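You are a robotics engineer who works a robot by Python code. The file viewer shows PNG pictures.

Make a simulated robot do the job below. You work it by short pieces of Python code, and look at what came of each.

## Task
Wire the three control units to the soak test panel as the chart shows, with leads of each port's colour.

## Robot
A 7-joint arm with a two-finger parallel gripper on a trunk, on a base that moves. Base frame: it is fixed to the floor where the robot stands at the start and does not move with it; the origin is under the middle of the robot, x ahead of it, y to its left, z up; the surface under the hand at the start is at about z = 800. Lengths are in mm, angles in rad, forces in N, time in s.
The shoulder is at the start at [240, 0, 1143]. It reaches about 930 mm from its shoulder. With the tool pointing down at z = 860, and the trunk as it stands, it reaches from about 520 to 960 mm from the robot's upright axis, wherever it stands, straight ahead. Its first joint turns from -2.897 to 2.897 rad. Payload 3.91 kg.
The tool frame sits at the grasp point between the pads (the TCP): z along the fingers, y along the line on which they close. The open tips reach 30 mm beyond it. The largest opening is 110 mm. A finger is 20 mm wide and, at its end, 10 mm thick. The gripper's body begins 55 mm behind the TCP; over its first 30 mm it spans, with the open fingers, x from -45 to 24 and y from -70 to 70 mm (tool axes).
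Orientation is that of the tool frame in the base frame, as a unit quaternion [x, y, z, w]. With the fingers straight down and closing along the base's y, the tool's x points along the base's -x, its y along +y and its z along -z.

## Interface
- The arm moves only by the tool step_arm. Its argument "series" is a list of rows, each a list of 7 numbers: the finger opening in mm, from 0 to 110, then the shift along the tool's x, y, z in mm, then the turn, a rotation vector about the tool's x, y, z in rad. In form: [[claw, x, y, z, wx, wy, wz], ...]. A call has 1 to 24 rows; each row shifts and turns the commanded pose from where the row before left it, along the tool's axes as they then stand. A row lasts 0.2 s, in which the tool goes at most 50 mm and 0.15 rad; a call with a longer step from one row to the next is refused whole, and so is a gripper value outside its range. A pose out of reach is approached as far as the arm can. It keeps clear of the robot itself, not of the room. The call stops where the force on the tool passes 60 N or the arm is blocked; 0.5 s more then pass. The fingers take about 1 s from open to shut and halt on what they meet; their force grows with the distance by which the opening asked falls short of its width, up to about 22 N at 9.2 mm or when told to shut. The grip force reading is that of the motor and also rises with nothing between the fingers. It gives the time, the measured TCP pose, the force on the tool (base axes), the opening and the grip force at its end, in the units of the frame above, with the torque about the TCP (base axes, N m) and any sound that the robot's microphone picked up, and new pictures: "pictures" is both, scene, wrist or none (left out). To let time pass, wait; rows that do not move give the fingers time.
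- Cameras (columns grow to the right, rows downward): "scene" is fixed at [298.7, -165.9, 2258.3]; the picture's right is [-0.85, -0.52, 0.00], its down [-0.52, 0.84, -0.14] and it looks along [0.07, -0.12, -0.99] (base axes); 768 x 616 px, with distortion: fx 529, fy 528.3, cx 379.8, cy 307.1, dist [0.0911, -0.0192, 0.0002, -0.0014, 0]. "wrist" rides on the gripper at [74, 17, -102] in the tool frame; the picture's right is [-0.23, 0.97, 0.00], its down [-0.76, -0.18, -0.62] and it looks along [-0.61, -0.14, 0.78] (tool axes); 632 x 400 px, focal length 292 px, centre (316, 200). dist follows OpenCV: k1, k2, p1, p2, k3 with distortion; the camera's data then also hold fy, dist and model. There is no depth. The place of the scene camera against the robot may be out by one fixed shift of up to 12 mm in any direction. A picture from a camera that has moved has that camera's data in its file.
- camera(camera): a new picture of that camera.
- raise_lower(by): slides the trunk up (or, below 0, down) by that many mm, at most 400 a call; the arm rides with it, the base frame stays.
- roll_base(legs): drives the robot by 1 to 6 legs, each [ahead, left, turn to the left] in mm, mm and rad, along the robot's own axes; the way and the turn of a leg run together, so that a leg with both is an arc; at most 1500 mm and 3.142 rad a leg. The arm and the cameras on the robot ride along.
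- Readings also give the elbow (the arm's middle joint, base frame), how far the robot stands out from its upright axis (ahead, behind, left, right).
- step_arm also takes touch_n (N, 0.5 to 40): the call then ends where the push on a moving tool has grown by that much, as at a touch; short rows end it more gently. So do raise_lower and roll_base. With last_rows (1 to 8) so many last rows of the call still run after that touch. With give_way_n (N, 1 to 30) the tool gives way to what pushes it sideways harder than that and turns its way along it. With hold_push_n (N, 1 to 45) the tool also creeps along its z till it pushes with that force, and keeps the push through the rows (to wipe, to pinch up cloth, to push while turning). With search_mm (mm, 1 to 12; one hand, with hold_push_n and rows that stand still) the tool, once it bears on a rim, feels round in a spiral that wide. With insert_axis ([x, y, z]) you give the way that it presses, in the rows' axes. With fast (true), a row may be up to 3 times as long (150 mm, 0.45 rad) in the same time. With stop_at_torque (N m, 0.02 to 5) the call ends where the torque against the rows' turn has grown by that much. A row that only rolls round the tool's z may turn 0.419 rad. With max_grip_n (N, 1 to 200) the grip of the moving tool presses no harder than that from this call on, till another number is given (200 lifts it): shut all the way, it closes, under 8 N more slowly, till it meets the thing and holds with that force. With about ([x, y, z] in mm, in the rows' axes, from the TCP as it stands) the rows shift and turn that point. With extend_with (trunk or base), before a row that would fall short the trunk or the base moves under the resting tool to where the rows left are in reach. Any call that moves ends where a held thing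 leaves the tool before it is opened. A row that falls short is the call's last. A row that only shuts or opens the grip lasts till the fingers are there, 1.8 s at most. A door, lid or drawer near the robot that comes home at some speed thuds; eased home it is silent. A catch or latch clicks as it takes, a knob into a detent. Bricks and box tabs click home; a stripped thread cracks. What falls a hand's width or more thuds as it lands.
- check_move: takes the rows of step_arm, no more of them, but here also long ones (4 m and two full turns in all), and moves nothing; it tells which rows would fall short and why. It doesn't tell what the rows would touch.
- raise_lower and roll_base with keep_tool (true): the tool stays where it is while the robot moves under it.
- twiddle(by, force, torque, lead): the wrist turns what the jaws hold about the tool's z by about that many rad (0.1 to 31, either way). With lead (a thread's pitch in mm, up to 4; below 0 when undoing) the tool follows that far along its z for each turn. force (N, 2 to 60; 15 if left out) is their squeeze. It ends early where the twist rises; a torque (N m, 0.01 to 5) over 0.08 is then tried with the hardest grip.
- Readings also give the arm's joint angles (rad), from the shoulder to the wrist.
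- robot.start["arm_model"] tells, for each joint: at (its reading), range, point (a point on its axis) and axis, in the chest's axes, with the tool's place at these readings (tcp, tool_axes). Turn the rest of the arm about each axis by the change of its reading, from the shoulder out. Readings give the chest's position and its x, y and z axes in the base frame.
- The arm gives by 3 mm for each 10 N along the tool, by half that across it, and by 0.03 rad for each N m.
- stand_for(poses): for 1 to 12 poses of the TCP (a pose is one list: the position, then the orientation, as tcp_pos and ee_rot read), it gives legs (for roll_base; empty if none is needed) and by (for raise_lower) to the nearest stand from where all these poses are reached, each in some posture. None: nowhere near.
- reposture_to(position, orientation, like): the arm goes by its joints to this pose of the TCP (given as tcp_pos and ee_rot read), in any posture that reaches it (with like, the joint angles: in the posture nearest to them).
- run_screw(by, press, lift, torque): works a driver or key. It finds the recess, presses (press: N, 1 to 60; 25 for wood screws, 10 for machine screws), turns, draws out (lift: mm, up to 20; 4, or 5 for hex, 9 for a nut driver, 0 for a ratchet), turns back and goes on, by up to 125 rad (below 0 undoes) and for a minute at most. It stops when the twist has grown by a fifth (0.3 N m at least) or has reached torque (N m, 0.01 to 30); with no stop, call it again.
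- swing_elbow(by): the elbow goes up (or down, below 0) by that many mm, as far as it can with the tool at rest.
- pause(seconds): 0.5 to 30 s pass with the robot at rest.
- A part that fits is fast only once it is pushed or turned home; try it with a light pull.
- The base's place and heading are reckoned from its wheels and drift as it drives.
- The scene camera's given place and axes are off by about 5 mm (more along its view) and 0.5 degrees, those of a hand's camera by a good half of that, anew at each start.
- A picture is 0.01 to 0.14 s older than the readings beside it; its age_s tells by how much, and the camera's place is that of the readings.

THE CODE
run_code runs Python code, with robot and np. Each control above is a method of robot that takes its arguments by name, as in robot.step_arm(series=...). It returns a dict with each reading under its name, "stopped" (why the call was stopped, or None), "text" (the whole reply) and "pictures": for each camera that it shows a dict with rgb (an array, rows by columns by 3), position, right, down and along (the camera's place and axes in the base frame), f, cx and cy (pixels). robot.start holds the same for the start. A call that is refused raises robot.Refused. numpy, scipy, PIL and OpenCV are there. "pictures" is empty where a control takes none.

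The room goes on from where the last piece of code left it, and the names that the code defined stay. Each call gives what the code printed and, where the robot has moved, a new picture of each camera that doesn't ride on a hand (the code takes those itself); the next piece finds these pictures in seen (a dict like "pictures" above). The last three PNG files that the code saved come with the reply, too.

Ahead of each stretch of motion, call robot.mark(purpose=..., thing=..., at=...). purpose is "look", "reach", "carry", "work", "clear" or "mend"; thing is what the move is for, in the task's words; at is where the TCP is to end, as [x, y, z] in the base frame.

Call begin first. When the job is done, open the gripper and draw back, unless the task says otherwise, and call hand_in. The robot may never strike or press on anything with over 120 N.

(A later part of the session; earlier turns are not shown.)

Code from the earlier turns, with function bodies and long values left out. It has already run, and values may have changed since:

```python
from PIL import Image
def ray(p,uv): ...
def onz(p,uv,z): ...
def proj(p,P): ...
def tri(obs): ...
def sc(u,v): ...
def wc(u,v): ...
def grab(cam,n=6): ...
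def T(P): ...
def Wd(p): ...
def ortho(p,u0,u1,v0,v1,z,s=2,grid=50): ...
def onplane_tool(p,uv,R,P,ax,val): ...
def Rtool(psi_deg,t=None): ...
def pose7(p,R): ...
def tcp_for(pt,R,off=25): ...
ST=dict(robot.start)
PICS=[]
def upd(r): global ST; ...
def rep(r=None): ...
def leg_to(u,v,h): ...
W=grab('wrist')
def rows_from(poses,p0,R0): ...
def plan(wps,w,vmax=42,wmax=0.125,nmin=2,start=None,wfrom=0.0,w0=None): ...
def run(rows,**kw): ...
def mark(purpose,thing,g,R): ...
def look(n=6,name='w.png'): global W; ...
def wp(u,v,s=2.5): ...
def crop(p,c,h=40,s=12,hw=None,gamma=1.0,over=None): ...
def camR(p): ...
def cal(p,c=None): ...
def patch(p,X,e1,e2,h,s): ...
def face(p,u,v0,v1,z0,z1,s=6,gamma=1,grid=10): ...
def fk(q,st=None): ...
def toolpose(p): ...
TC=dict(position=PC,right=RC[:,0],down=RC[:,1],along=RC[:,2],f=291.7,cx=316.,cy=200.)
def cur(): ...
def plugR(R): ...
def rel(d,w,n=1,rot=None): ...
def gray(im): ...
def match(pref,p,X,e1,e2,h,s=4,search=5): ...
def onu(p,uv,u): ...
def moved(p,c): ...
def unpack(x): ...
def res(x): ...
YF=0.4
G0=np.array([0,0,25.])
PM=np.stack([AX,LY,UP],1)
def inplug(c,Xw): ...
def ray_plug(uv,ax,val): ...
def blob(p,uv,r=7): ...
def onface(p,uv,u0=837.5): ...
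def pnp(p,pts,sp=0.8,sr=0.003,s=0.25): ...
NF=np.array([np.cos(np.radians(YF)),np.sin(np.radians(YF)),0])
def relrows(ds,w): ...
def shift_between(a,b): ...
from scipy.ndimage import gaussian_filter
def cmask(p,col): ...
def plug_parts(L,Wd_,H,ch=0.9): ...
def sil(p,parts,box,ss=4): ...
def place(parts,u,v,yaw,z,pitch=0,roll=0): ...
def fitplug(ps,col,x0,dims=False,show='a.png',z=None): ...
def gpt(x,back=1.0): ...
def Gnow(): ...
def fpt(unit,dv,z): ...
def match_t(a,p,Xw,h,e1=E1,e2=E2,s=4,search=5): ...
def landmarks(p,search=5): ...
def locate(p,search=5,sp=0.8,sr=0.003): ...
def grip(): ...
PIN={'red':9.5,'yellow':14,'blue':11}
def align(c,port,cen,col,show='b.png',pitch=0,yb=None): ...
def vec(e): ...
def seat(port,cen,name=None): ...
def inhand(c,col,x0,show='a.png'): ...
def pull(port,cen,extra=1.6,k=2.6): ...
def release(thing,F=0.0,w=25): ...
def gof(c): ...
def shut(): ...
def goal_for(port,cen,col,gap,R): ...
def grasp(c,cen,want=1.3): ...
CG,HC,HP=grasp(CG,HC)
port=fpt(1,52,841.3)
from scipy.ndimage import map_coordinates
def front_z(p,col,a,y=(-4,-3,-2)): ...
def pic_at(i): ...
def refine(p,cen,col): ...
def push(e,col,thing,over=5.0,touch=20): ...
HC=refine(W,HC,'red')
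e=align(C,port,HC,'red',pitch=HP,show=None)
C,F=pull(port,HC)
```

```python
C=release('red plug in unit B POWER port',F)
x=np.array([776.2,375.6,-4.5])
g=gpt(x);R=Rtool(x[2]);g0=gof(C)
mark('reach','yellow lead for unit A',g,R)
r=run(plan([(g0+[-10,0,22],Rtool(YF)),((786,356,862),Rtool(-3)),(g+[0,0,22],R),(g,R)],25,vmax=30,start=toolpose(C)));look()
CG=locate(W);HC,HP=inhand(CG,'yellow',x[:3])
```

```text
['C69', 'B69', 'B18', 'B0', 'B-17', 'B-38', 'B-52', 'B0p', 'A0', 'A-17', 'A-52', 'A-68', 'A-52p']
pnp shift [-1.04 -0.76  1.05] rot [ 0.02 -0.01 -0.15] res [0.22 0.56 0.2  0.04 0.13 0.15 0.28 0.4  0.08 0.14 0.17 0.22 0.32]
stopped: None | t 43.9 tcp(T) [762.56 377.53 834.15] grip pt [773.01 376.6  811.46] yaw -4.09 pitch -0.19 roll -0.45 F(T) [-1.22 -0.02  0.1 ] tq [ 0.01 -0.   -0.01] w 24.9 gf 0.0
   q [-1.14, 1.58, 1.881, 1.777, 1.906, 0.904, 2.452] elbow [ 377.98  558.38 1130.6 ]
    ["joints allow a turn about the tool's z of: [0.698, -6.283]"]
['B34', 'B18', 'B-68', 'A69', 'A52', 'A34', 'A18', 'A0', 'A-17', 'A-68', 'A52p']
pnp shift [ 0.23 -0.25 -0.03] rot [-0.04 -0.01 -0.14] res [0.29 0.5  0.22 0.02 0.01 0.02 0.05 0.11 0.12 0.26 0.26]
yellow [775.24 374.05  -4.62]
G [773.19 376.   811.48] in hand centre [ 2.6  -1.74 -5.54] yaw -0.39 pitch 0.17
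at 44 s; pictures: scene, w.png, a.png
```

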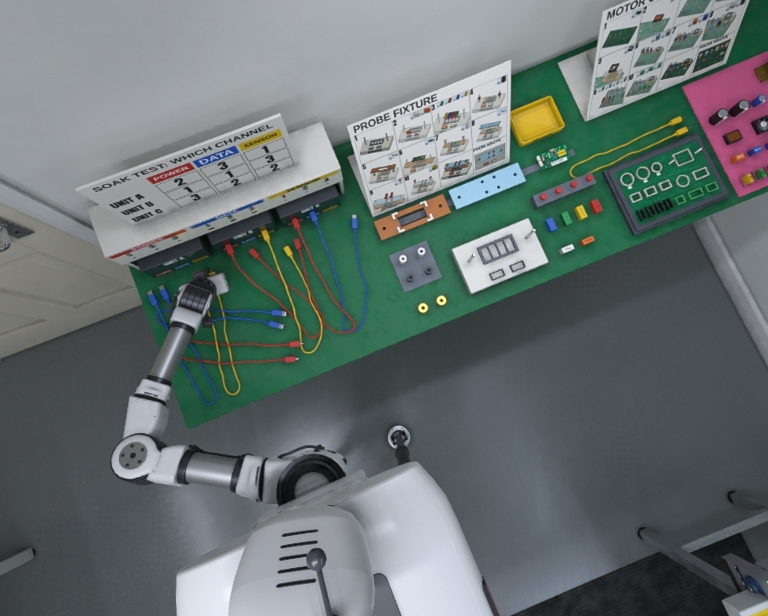

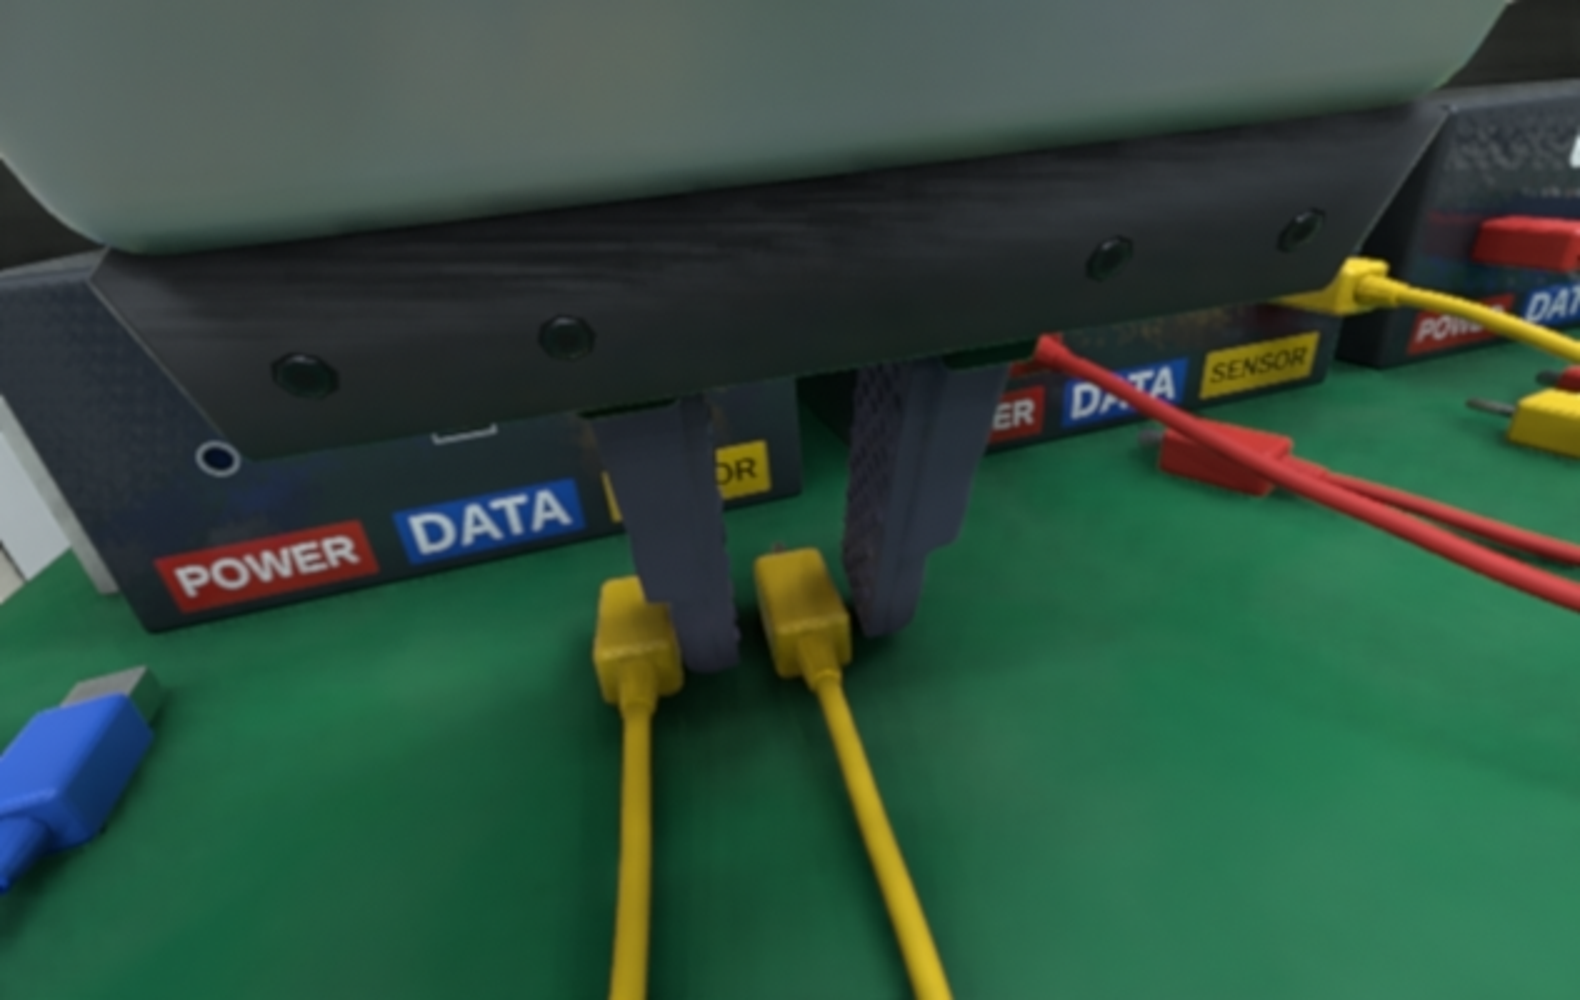

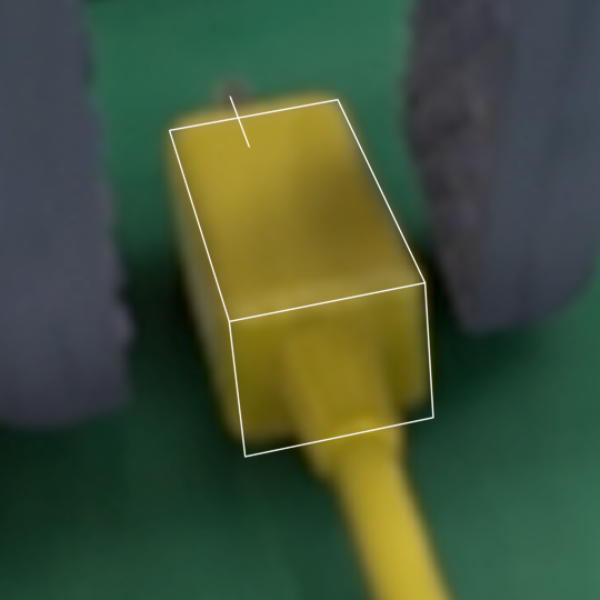

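```python
CG,HC,HP=grasp(CG,HC)
port=fpt(2,-52,841.3);R=Rtool(YF)
g=goal_for(port,HC,'yellow',4.5,R);print(g)
mark('carry','yellow lead to unit A SENSOR port',g,R)
g0=gof(CG)
r=run(plan([(g0+[3,1,20],Rtool(-3)),(g+[-12,-1,-1],R),(g,R)],0,vmax=22,start=toolpose(CG)));look()
C=locate(W);HC=refine(W,HC,'yellow');e=align(C,port,HC,'yellow',pitch=HP)
```

```text
width 14.2 grip 21.7 F [-0.51  0.87  1.  ]
['B34', 'B18', 'B-68', 'A69', 'A52', 'A34', 'A18', 'A0', 'A-17', 'A52p']
pnp shift [ 0.44 -0.99  1.16] rot [-0.09 -0.14 -0.22] res [0.2  0.39 0.21 0.03 0.03 0.03 0.09 0.12 0.15 0.24]
in hand [ 1.12  0.46 -3.19] pitch 0.08
[802.57 386.41 844.49]
stopped: None | t 46.2 tcp(T) [793.15 387.61 866.23] grip pt [803.69 387.71 843.56] yaw 0.24 pitch -0.05 roll 0.13 F(T) [-0.39 -0.65 -1.1 ] tq [0.02 0.01 0.  ] w 14.2 gf 21.8
   q [-1.082, 1.62, 1.834, 1.688, 1.841, 0.953, 2.435] elbow [ 395.06  549.64 1146.4 ]
    ["joints allow a turn about the tool's z of: [0.524, -6.109]"]
['B69', 'B52', 'B-17', 'B-38', 'B-68', 'B0p', 'A69', 'A52', 'A34', 'A18', 'A0', 'A-17', 'A52p', 'A0p']
pnp shift [ 0.23 -0.56  0.24] rot [ 0.02 -0.05 -0.2 ] res [0.43 0.35 0.03 0.23 0.23 0.34 0.05 0.05 0.03 0.1  0.16 0.2  0.14 0.08]
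height from edge -2.77, from bench -3.19
G [803.93 386.74 843.89] to go (in, left, up): [ 3.14 -0.14  0.14]
at 46 s; pictures: scene, w.png, b.png
```

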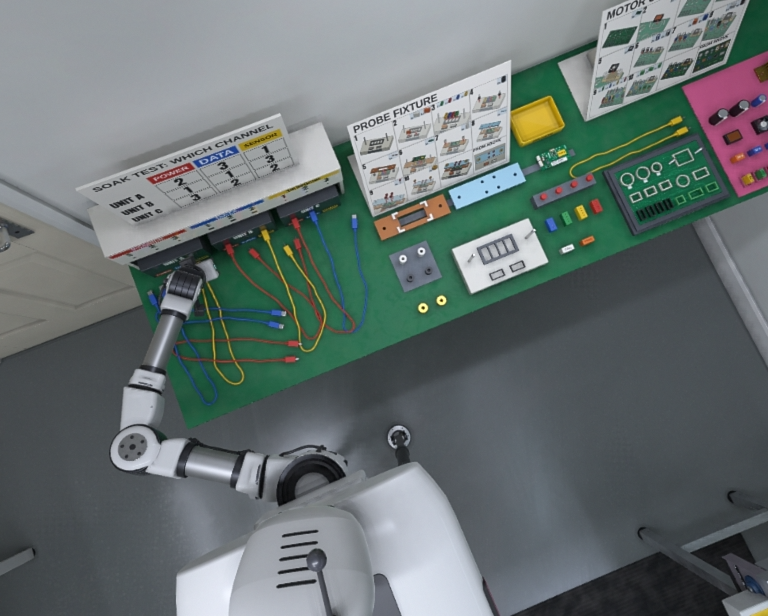

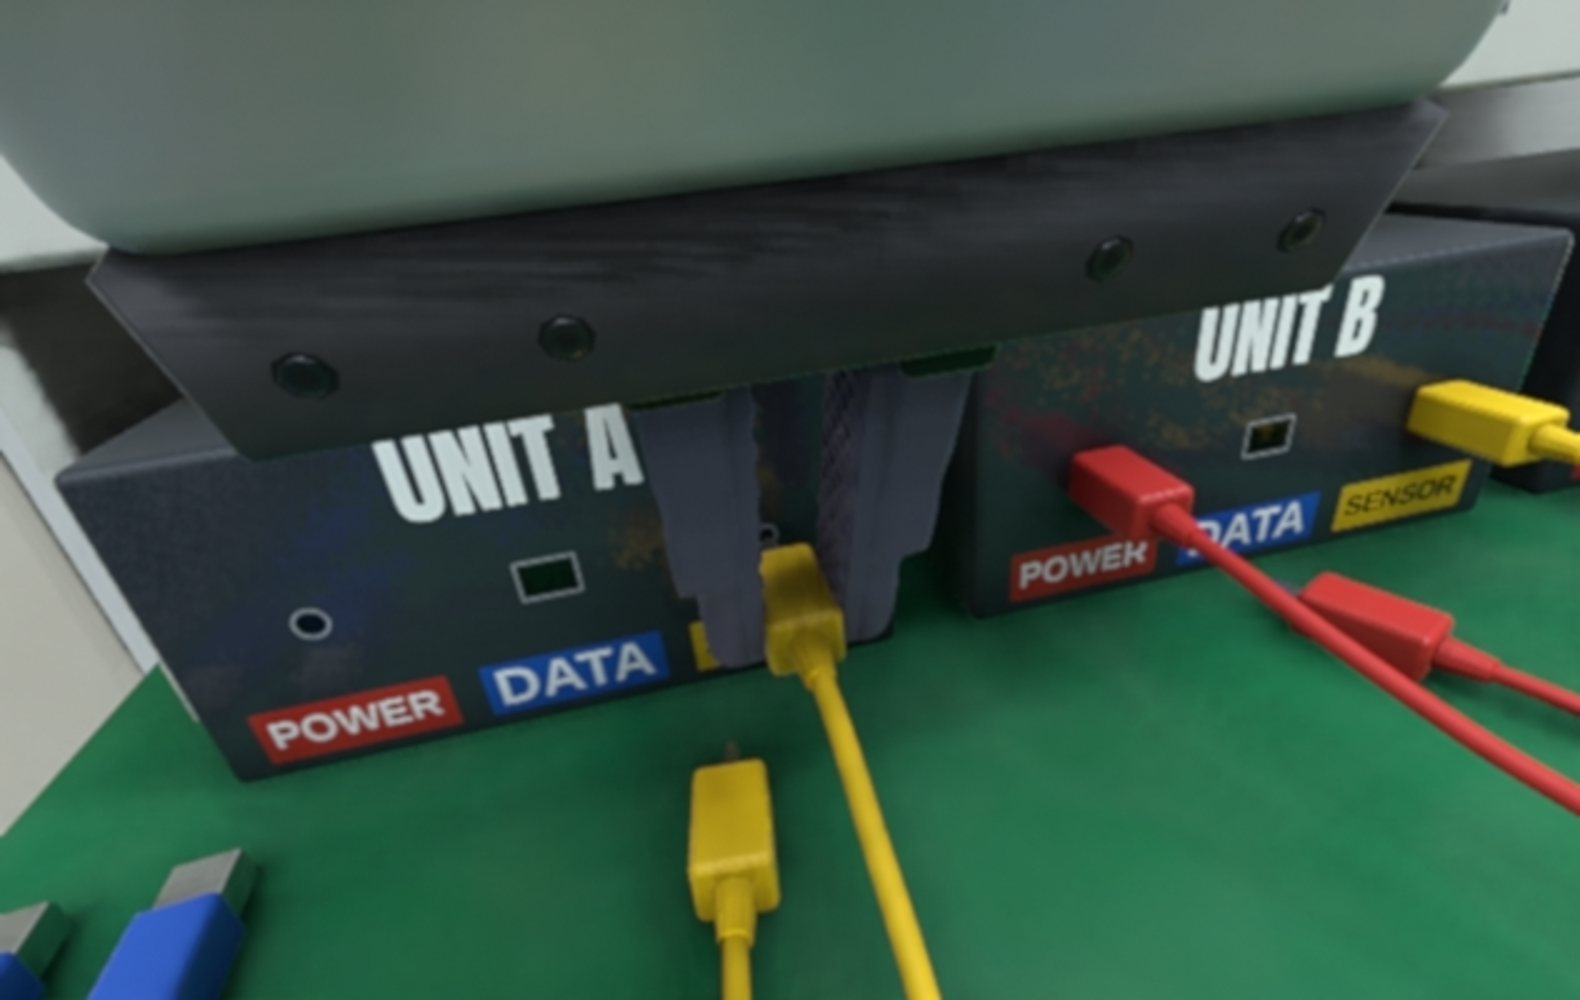

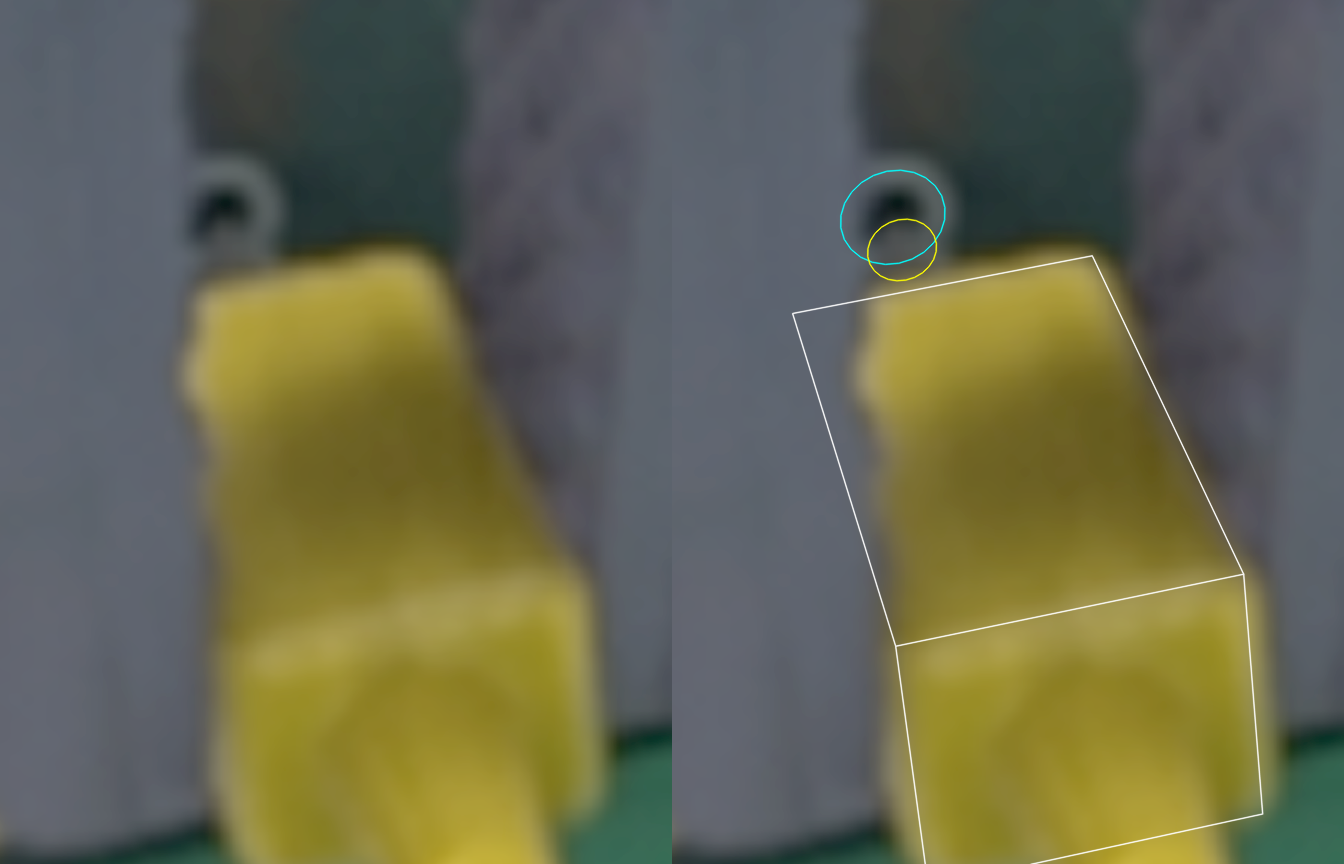

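```python
DONE=['CD','CP','BS','BP']
def finish(e,col,thing,port,cen,tag):
    r=push(e,col,thing)
    if 'snap' not in r['text']:
        print('NO SNAP');return seat(port,cen,'w.png'),None
    c,F=pull(port,cen);Image.fromarray(W['rgb']).rotate(180).resize((1264,800),Image.BICUBIC).save('w.png');DONE.append(tag);return c,F
Cpre=C
C,F=finish(e+[0,0,0.2],'yellow','yellow plug into unit A SENSOR port',port,HC,'AS')
Image.fromarray(ortho(CG,730,840,380,570,811,6,10)).save('a.png')
S=grab('scene',6);Image.fromarray(ortho(S,380,1000,-200,650,803,1.8)).save('c.png')
```

```text
stopped: None | t 48.4 tcp(T) [810.63 389.04 867.01] grip pt [820.97 389.13 844.24] yaw 0.22 pitch -0.58 roll 0.14 F(T) [-16.53  -0.37   2.6 ] tq [-0.01  0.23  0.01] w 14.2 gf 22.2
   q [-1.035, 1.611, 1.829, 1.609, 1.806, 0.962, 2.478] elbow [ 409.89  538.89 1141.6 ]
    ["joints allow a turn about the tool's z of: [0.524, -6.109]", 'heard: snap']
stopped: None | t 49.1 tcp(T) [810.07 388.7  866.28] grip pt [820.76 388.77 843.68] yaw 0.10 pitch 0.34 roll 0.14 F(T) [ 7.2  -0.22 -1.1 ] tq [ 0.01 -0.17 -0.04] w 14.2 gf 22.1
   q [-1.049, 1.613, 1.831, 1.628, 1.827, 0.948, 2.463] elbow [ 408.61  540.31 1144.2 ]
    ["joints allow a turn about the tool's z of: [0.524, -6.109]"]
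['B69', 'B52', 'B-17', 'B-68', 'B0p', 'A69', 'A52', 'A34', 'A18', 'A0', 'A-17', 'A52p', 'A0p']
pnp shift [ 0.02 -1.76  0.27] rot [ 0.02  0.01 -0.08] res [0.55 0.47 0.12 0.16 0.31 0.02 0.02 0.02 0.08 0.13 0.17 0.14 0.01]
port in plug frame [14.44 -0.01 -2.71]  body-to-face gap 0.31
pull force 7.2
at 49 s; pictures: scene, w.png, a.png, c.png
```

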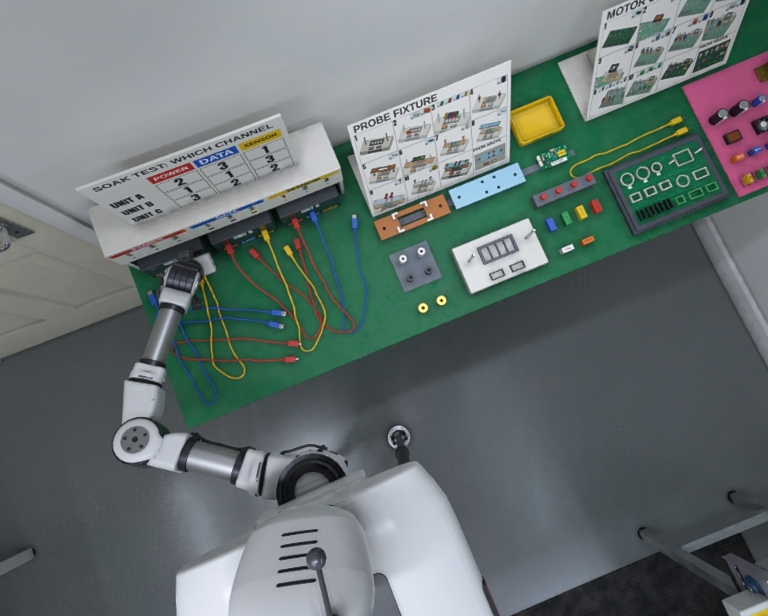

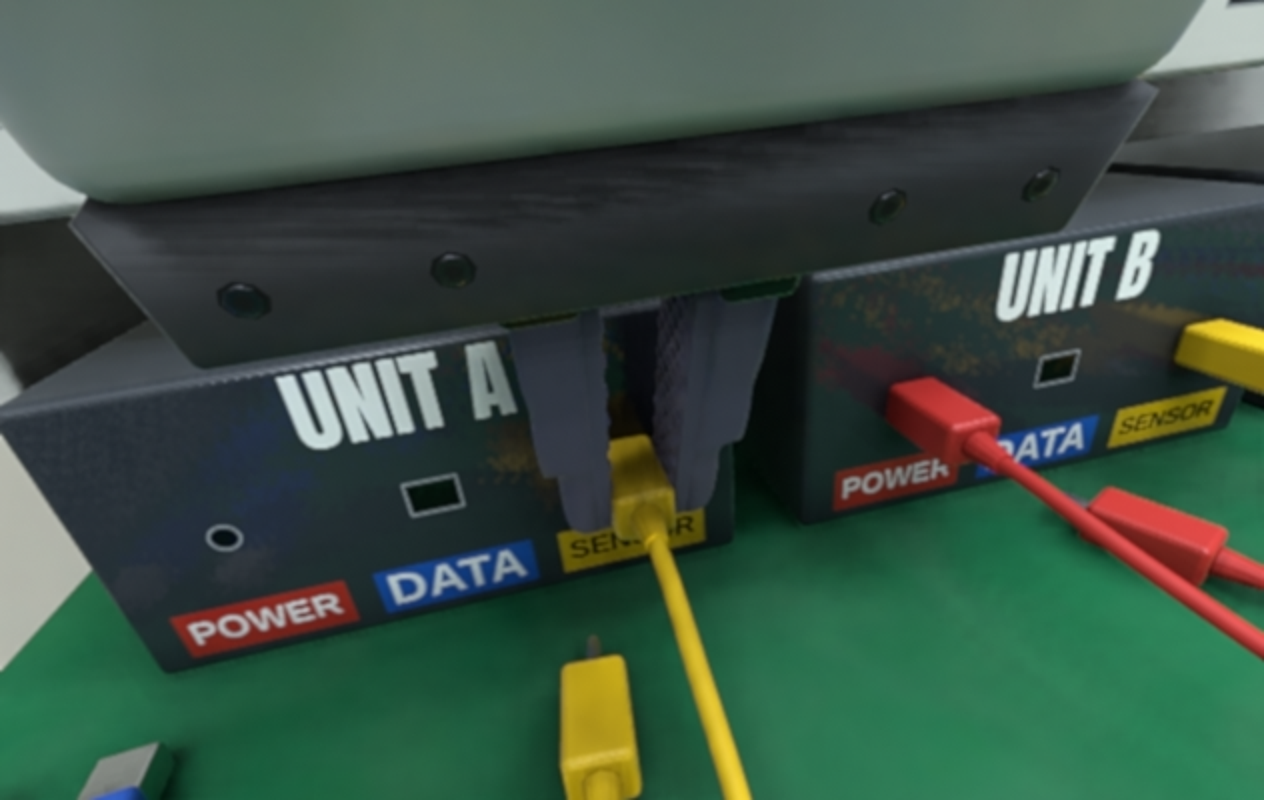

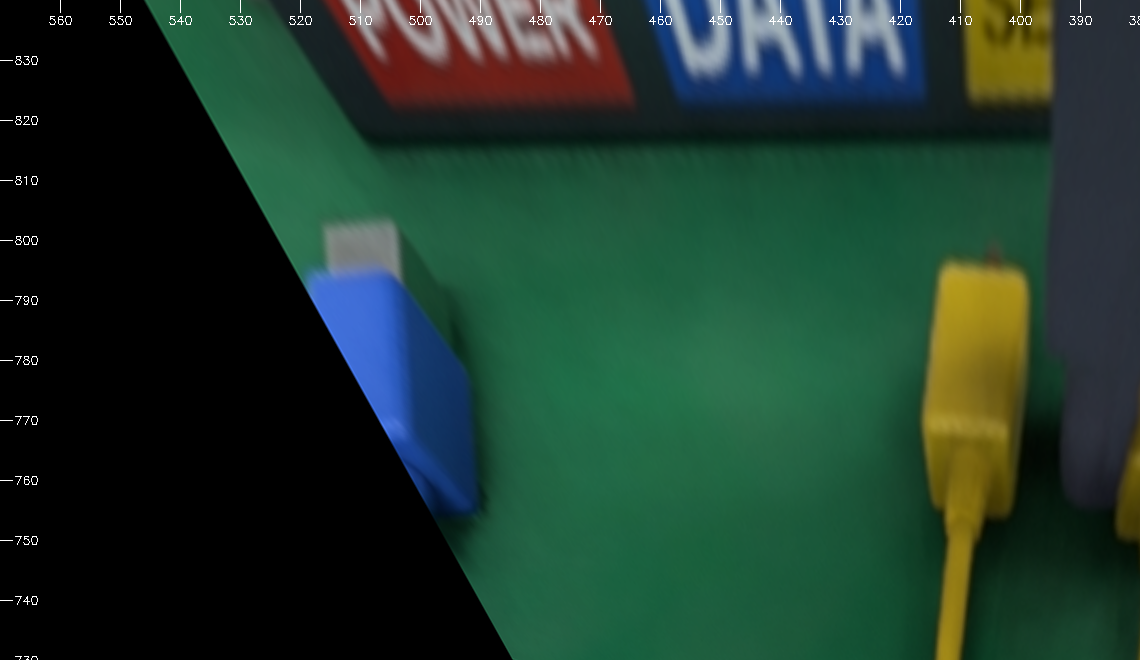

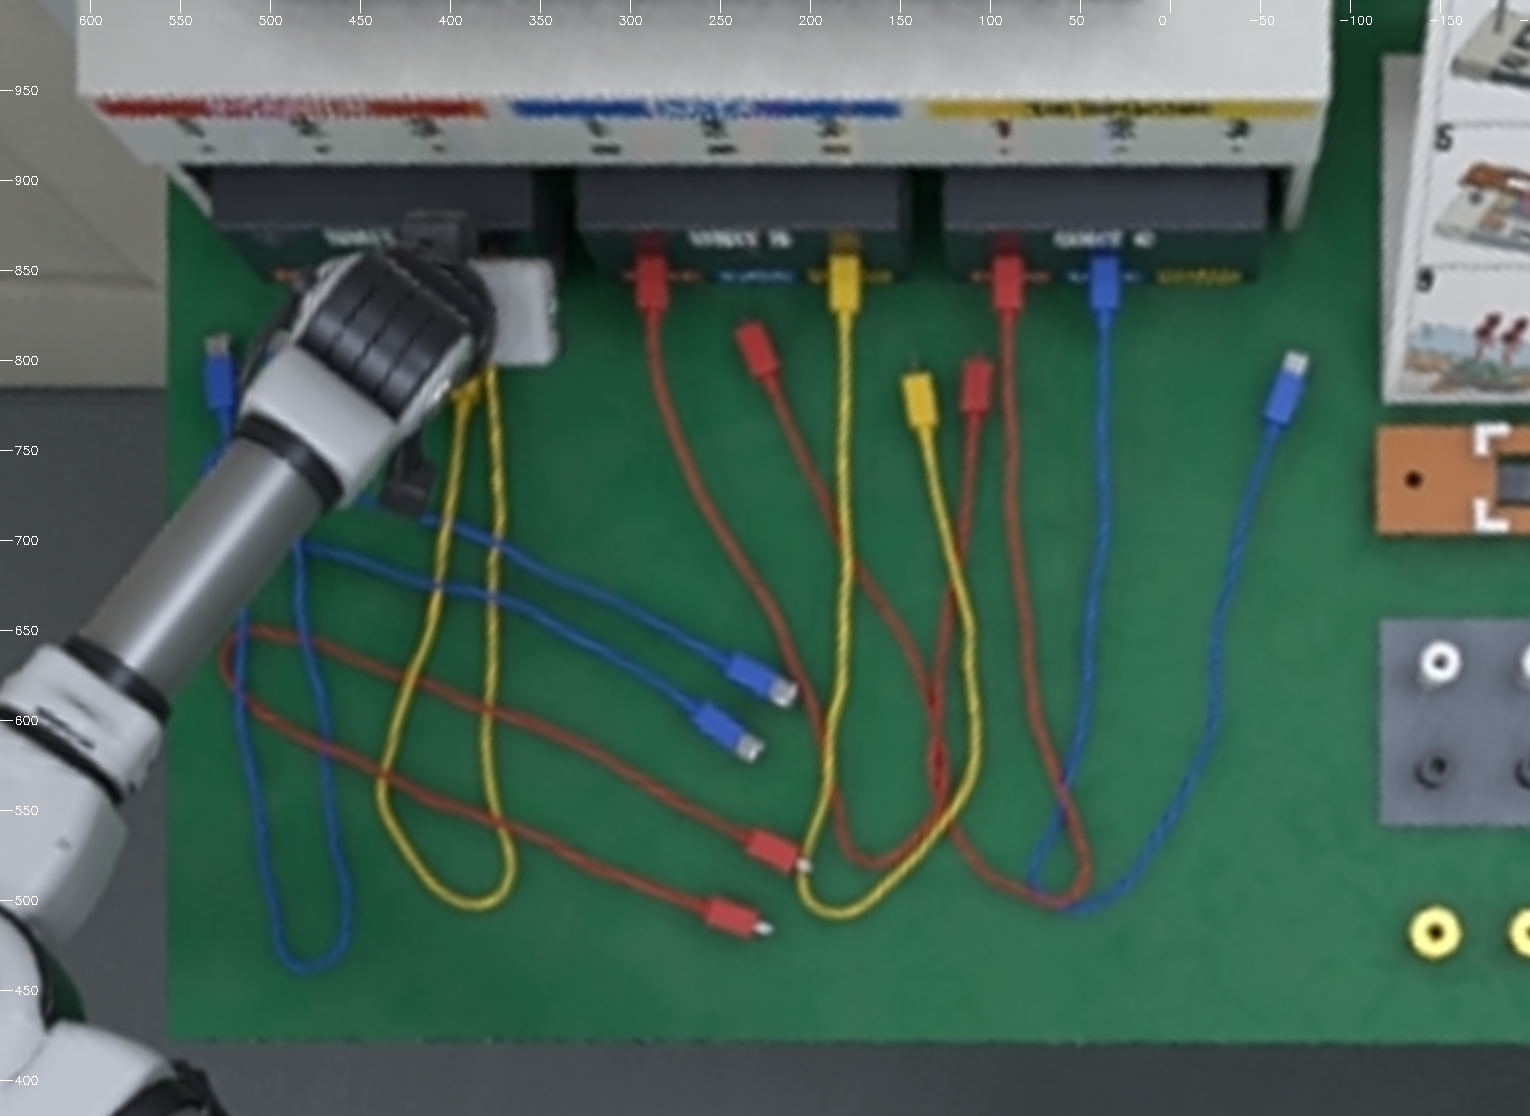

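```python
def pull(port,cen,extra=1.5,k=2.85):
    F=-T(ST['ft_force'])@NF;d=max(F,0)/k+extra
    run(relrows([-NF*d*0.6,-NF*d*0.4],0));c=seat(port,cen);F=T(ST['ft_force'])@NF;print('pull force %.1f'%F);return c,F
C=release('yellow plug in unit A SENSOR port',F)
x=np.array([781.8,510.3,2.0])
g=gpt(x);R=Rtool(x[2]);g0=gof(C)
mark('reach','blue lead for unit A',g,R)
r=run(plan([(g0+[-10,0,22],Rtool(YF)),((788,488,862),R),(g+[0,0,22],R),(g,R)],25,vmax=32,start=toolpose(C)));look()
CG=locate(W);HC,HP=inhand(CG,'blue',x[:3])
```

```text
['B69', 'B52', 'B-17', 'B-68', 'B0p', 'A69', 'A52', 'A34', 'A18', 'A0', 'A-17', 'A52p', 'A0p']
pnp shift [-0.01 -1.03 -0.53] rot [ 0.    0.02 -0.26] res [0.51 0.41 0.05 0.15 0.32 0.03 0.07 0.05 0.1  0.16 0.22 0.2  0.08]
stopped: None | t 52.2 tcp(T) [770.34 510.27 831.8 ] grip pt [780.87 510.59 809.13] yaw 2.02 pitch -0.06 roll -0.11 F(T) [ 0.23 -0.82 -0.2 ] tq [-0.02 -0.   -0.04] w 24.9 gf 0.1
   q [-1.244, 1.536, 1.861, 1.546, 1.777, 0.873, 2.728] elbow [ 341.4   575.47 1121.9 ]
    ["joints allow a turn about the tool's z of: [0.175, -6.283]"]
['B34', 'A69', 'A52', 'A-17', 'A-68']
pnp shift [ 0.72 -1.16 -0.12] rot [-0.05 -0.   -0.2 ] res [0.21 0.1  0.12 0.13 0.29]
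blue [779.83 508.63   5.76]
G [781.55 508.95 809.03] in hand centre [-1.32 -0.26 -3.08] yaw 3.93 pitch 0.06
at 52 s; pictures: scene, w.png, a.png
```

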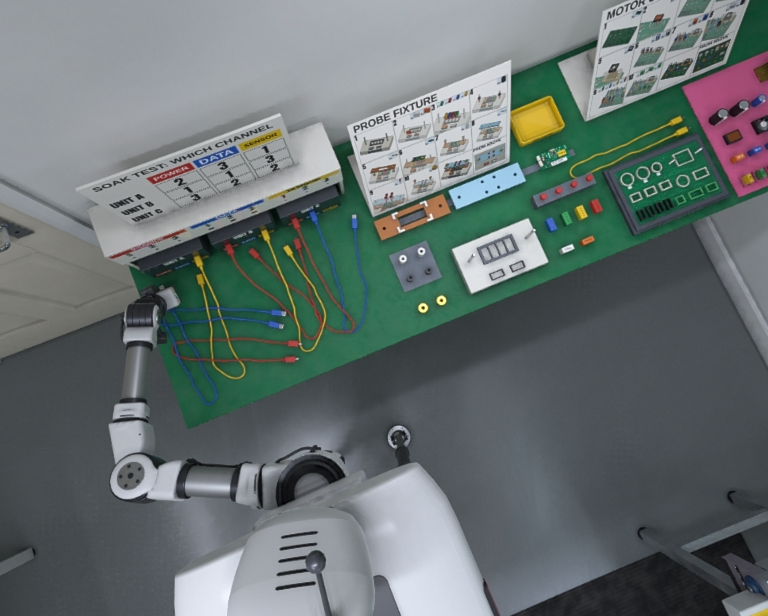

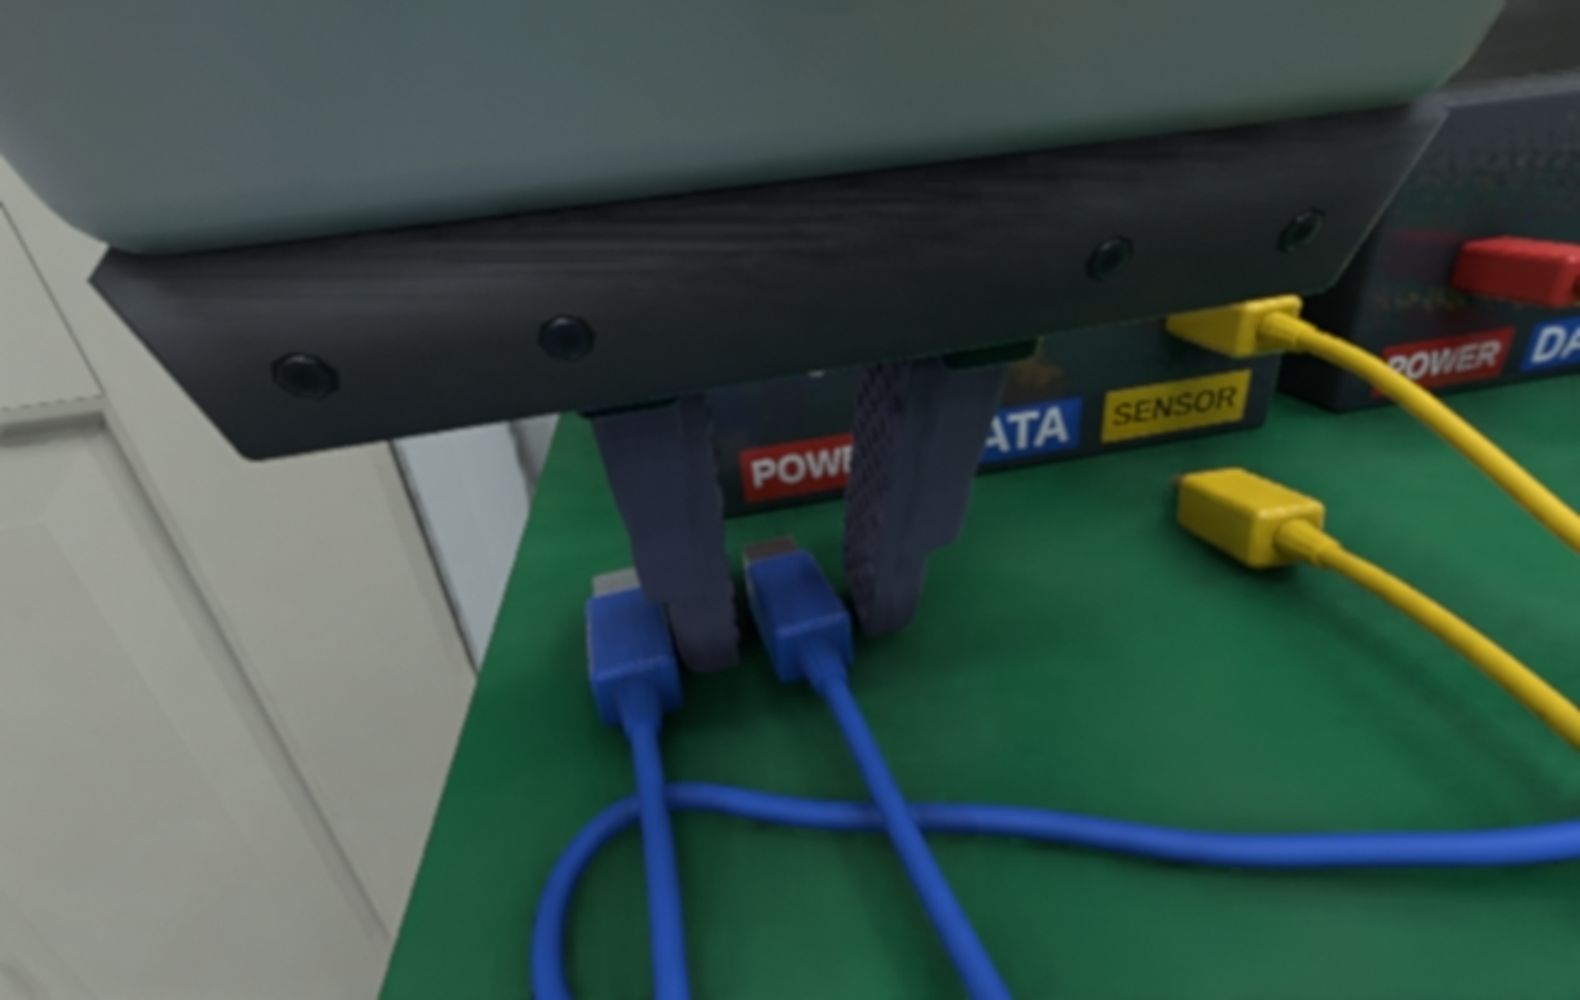

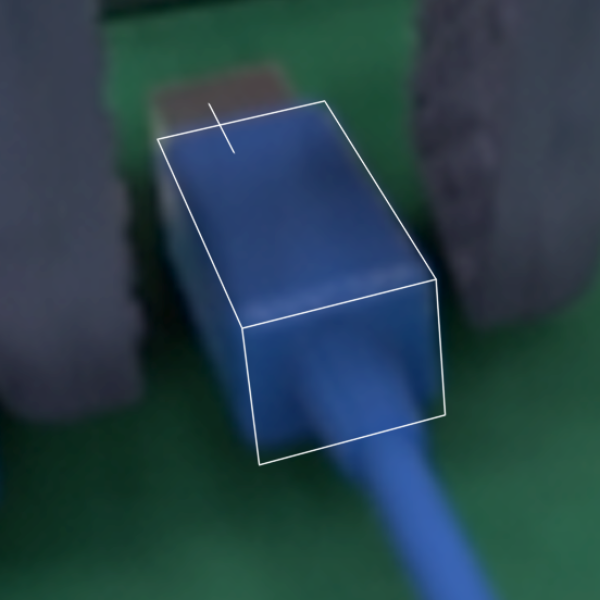

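```python
HC=HC+[0.4,0,-0.2]
CG,HC,HP=grasp(CG,HC)
port=fpt(2,0,841.35);R=Rtool(YF)
g=goal_for(port,HC,'blue',4.5,R);print(g)
mark('carry','blue lead to unit A DATA port',g,R)
g0=gof(CG)
r=run(plan([(g0+[2,-3,22],Rtool(2)),(g+[-14,12,0],R),(g,R)],0,vmax=25,start=toolpose(CG)));look()
C=locate(W);HC=refine(W,HC,'blue');e=align(C,port,HC,'blue',pitch=HP)
```

```text
width 13.8 grip 22.0 F [ 0.21 -0.46  0.3 ]
['A0', 'A-17', 'A-68']
pnp shift [ 0.02 -3.1   0.36] rot [-0.1  -0.05 -0.22] res [0.09 0.04 0.05]
in hand [ 1.19  0.37 -3.32] pitch 0.08
[805.14 438.43 844.67]
stopped: None | t 54.7 tcp(T) [794.25 443.36 868.67] grip pt [804.83 443.54 846.02] yaw 0.42 pitch 0.04 roll 0.26 F(T) [-0.82 -1.09 -0.1 ] tq [-0.01  0.02  0.03] w 13.8 gf 22.2
   q [-1.145, 1.597, 1.827, 1.613, 1.789, 0.93, 2.588] elbow [ 374.31  561.4  1145.8 ]
    ["joints allow a turn about the tool's z of: [0.349, -6.283]"]
['B69', 'B52', 'A69', 'A52', 'A34', 'A-52', 'A52p']
pnp shift [-0.25 -2.12 -0.13] rot [-0.15  0.01 -0.39] res [0.18 0.04 0.03 0.01 0.06 0.27 0.11]
height from edge -3.73, from bench -3.32
G [804.45 440.37 845.91] to go (in, left, up): [ 5.17 -1.79 -0.87]
at 55 s; pictures: scene, w.png, b.png
```

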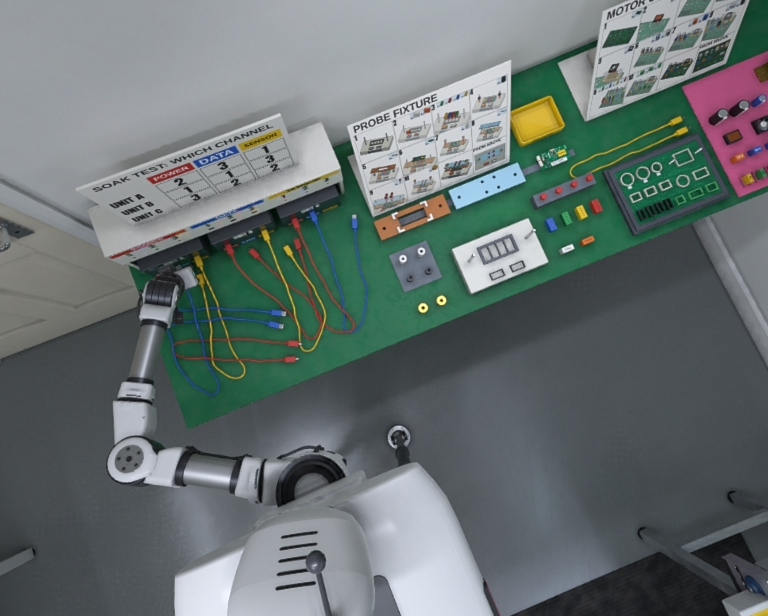

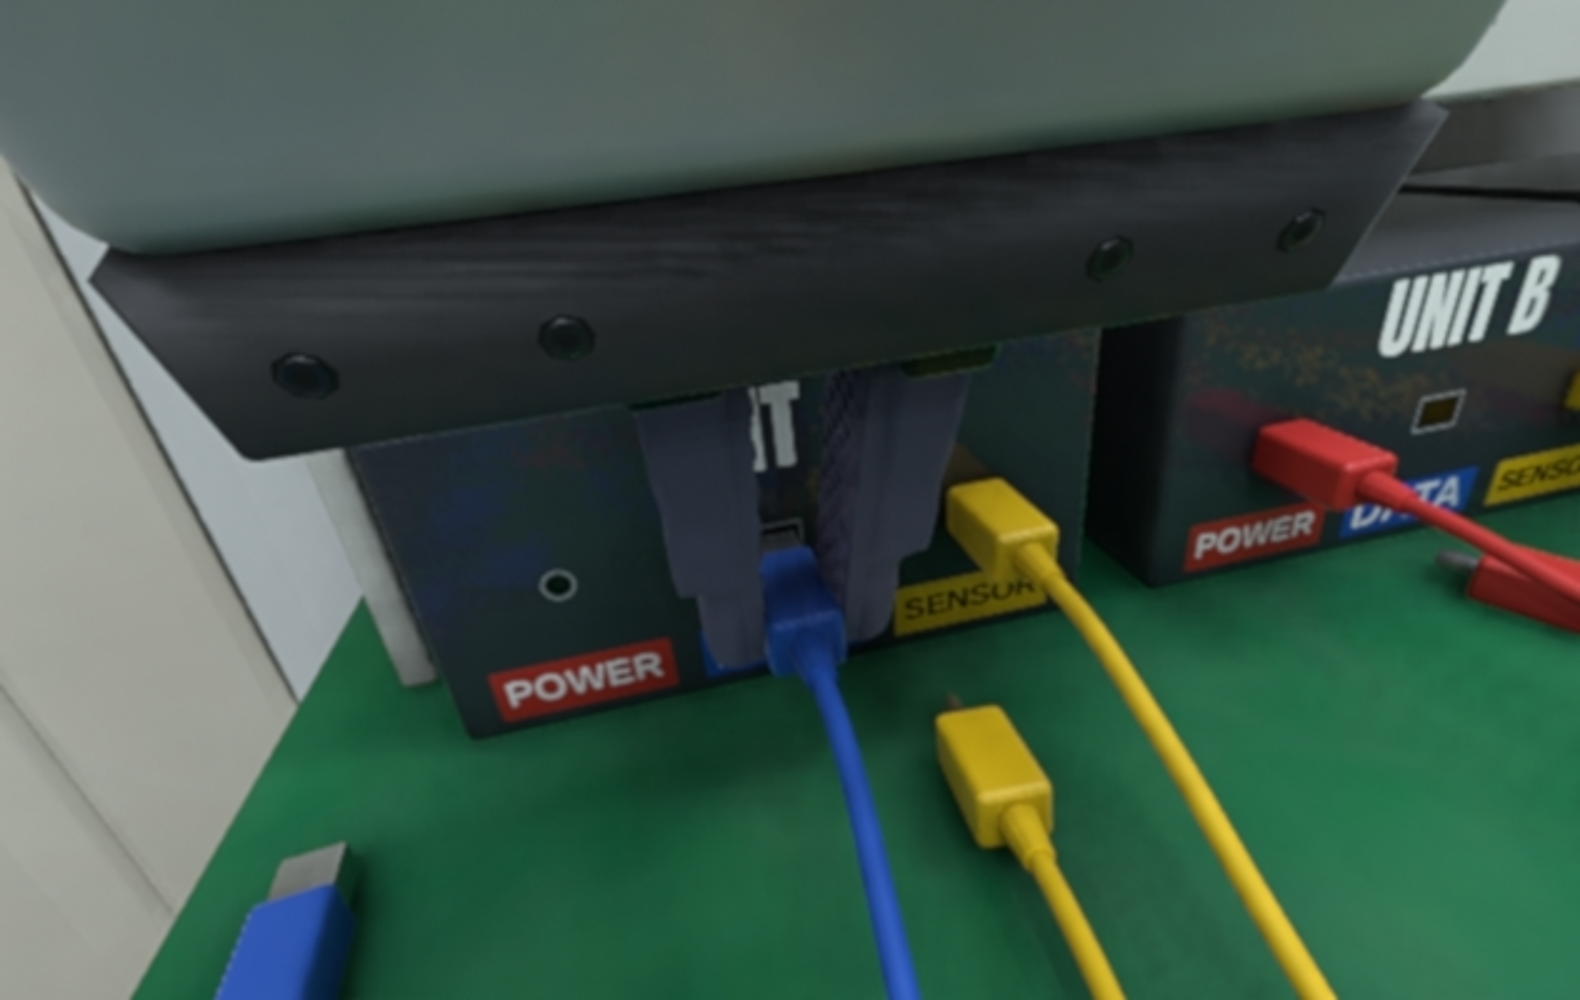

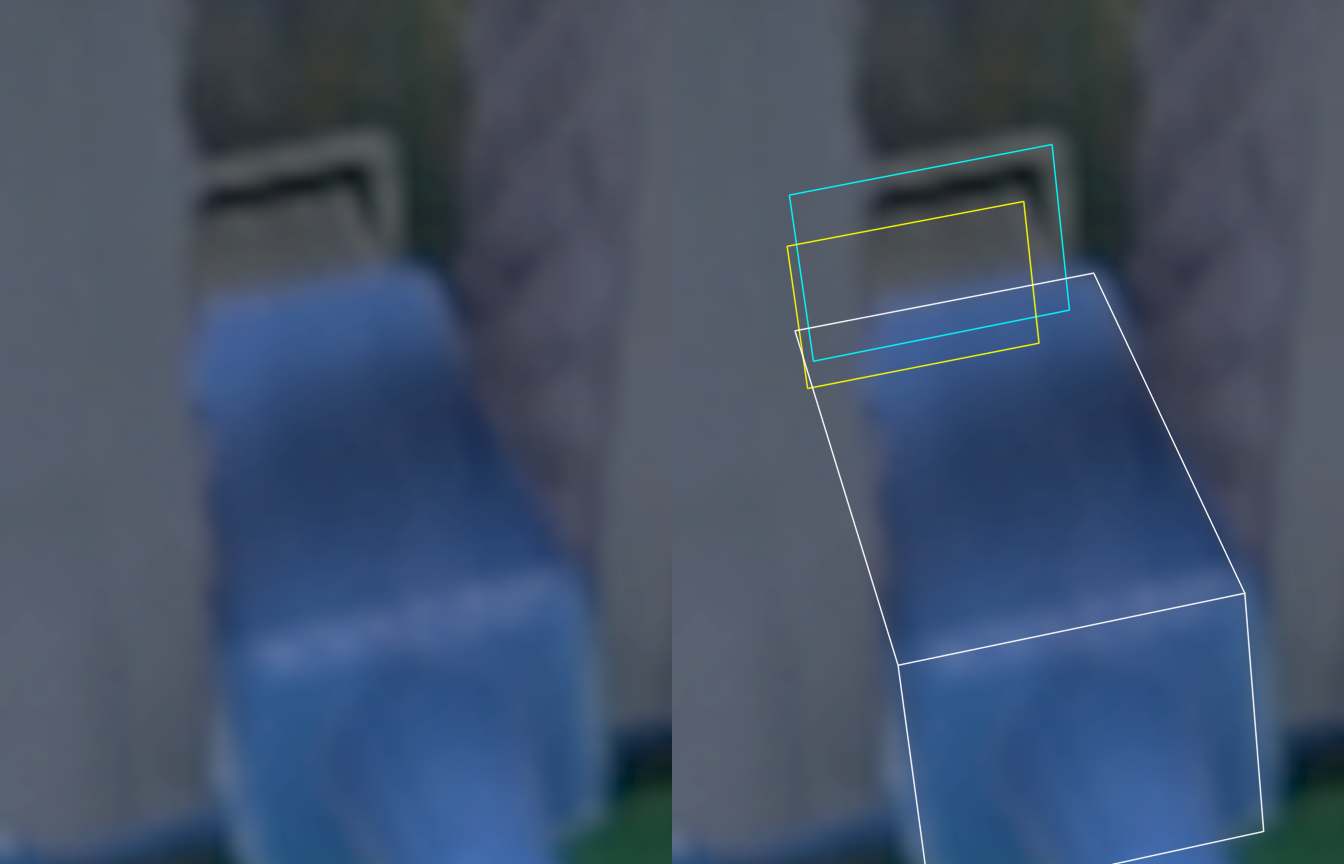

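```python
C,F=finish(e+[0,-0.1,0],'blue','blue plug into unit A DATA port',port,HC,'AD')
S=grab('scene',8);Image.fromarray(ortho(S,400,850,150,600,803,3)).save('c.png')
```

```text
stopped: None | t 56.7 tcp(T) [812.12 439.81 866.61] grip pt [822.5  439.92 843.86] yaw 0.38 pitch -0.48 roll 0.11 F(T) [-14.58   0.18   2.6 ] tq [0.01 0.22 0.  ] w 13.8 gf 21.4
   q [-1.093, 1.587, 1.822, 1.536, 1.763, 0.939, 2.621] elbow [ 392.09  550.33 1143.9 ]
    ["joints allow a turn about the tool's z of: [0.349, -6.283]", 'heard: snap']
stopped: None | t 57.4 tcp(T) [811.23 439.18 866.1 ] grip pt [821.98 439.35 843.53] yaw 0.36 pitch 0.47 roll 0.25 F(T) [5.58 1.33 1.7 ] tq [ 0.04 -0.19  0.01] w 13.8 gf 21.6
   q [-1.105, 1.588, 1.824, 1.555, 1.782, 0.923, 2.606] elbow [ 387.19  553.69 1140.4 ]
    ["joints allow a turn about the tool's z of: [0.349, -6.283]"]
['B69', 'B52', 'B34', 'B0p', 'A69', 'A52', 'A34', 'A18', 'A-52', 'A52p']
pnp shift [-0.76 -0.66  0.72] rot [ 0.03  0.   -0.2 ] res [0.38 0.27 0.11 0.51 0.06 0.01 0.1  0.17 0.28 0.2 ]
port in plug frame [13.65  0.54 -3.  ]  body-to-face gap -0.54
pull force 5.6
at 57 s; pictures: scene, w.png, c.png
```

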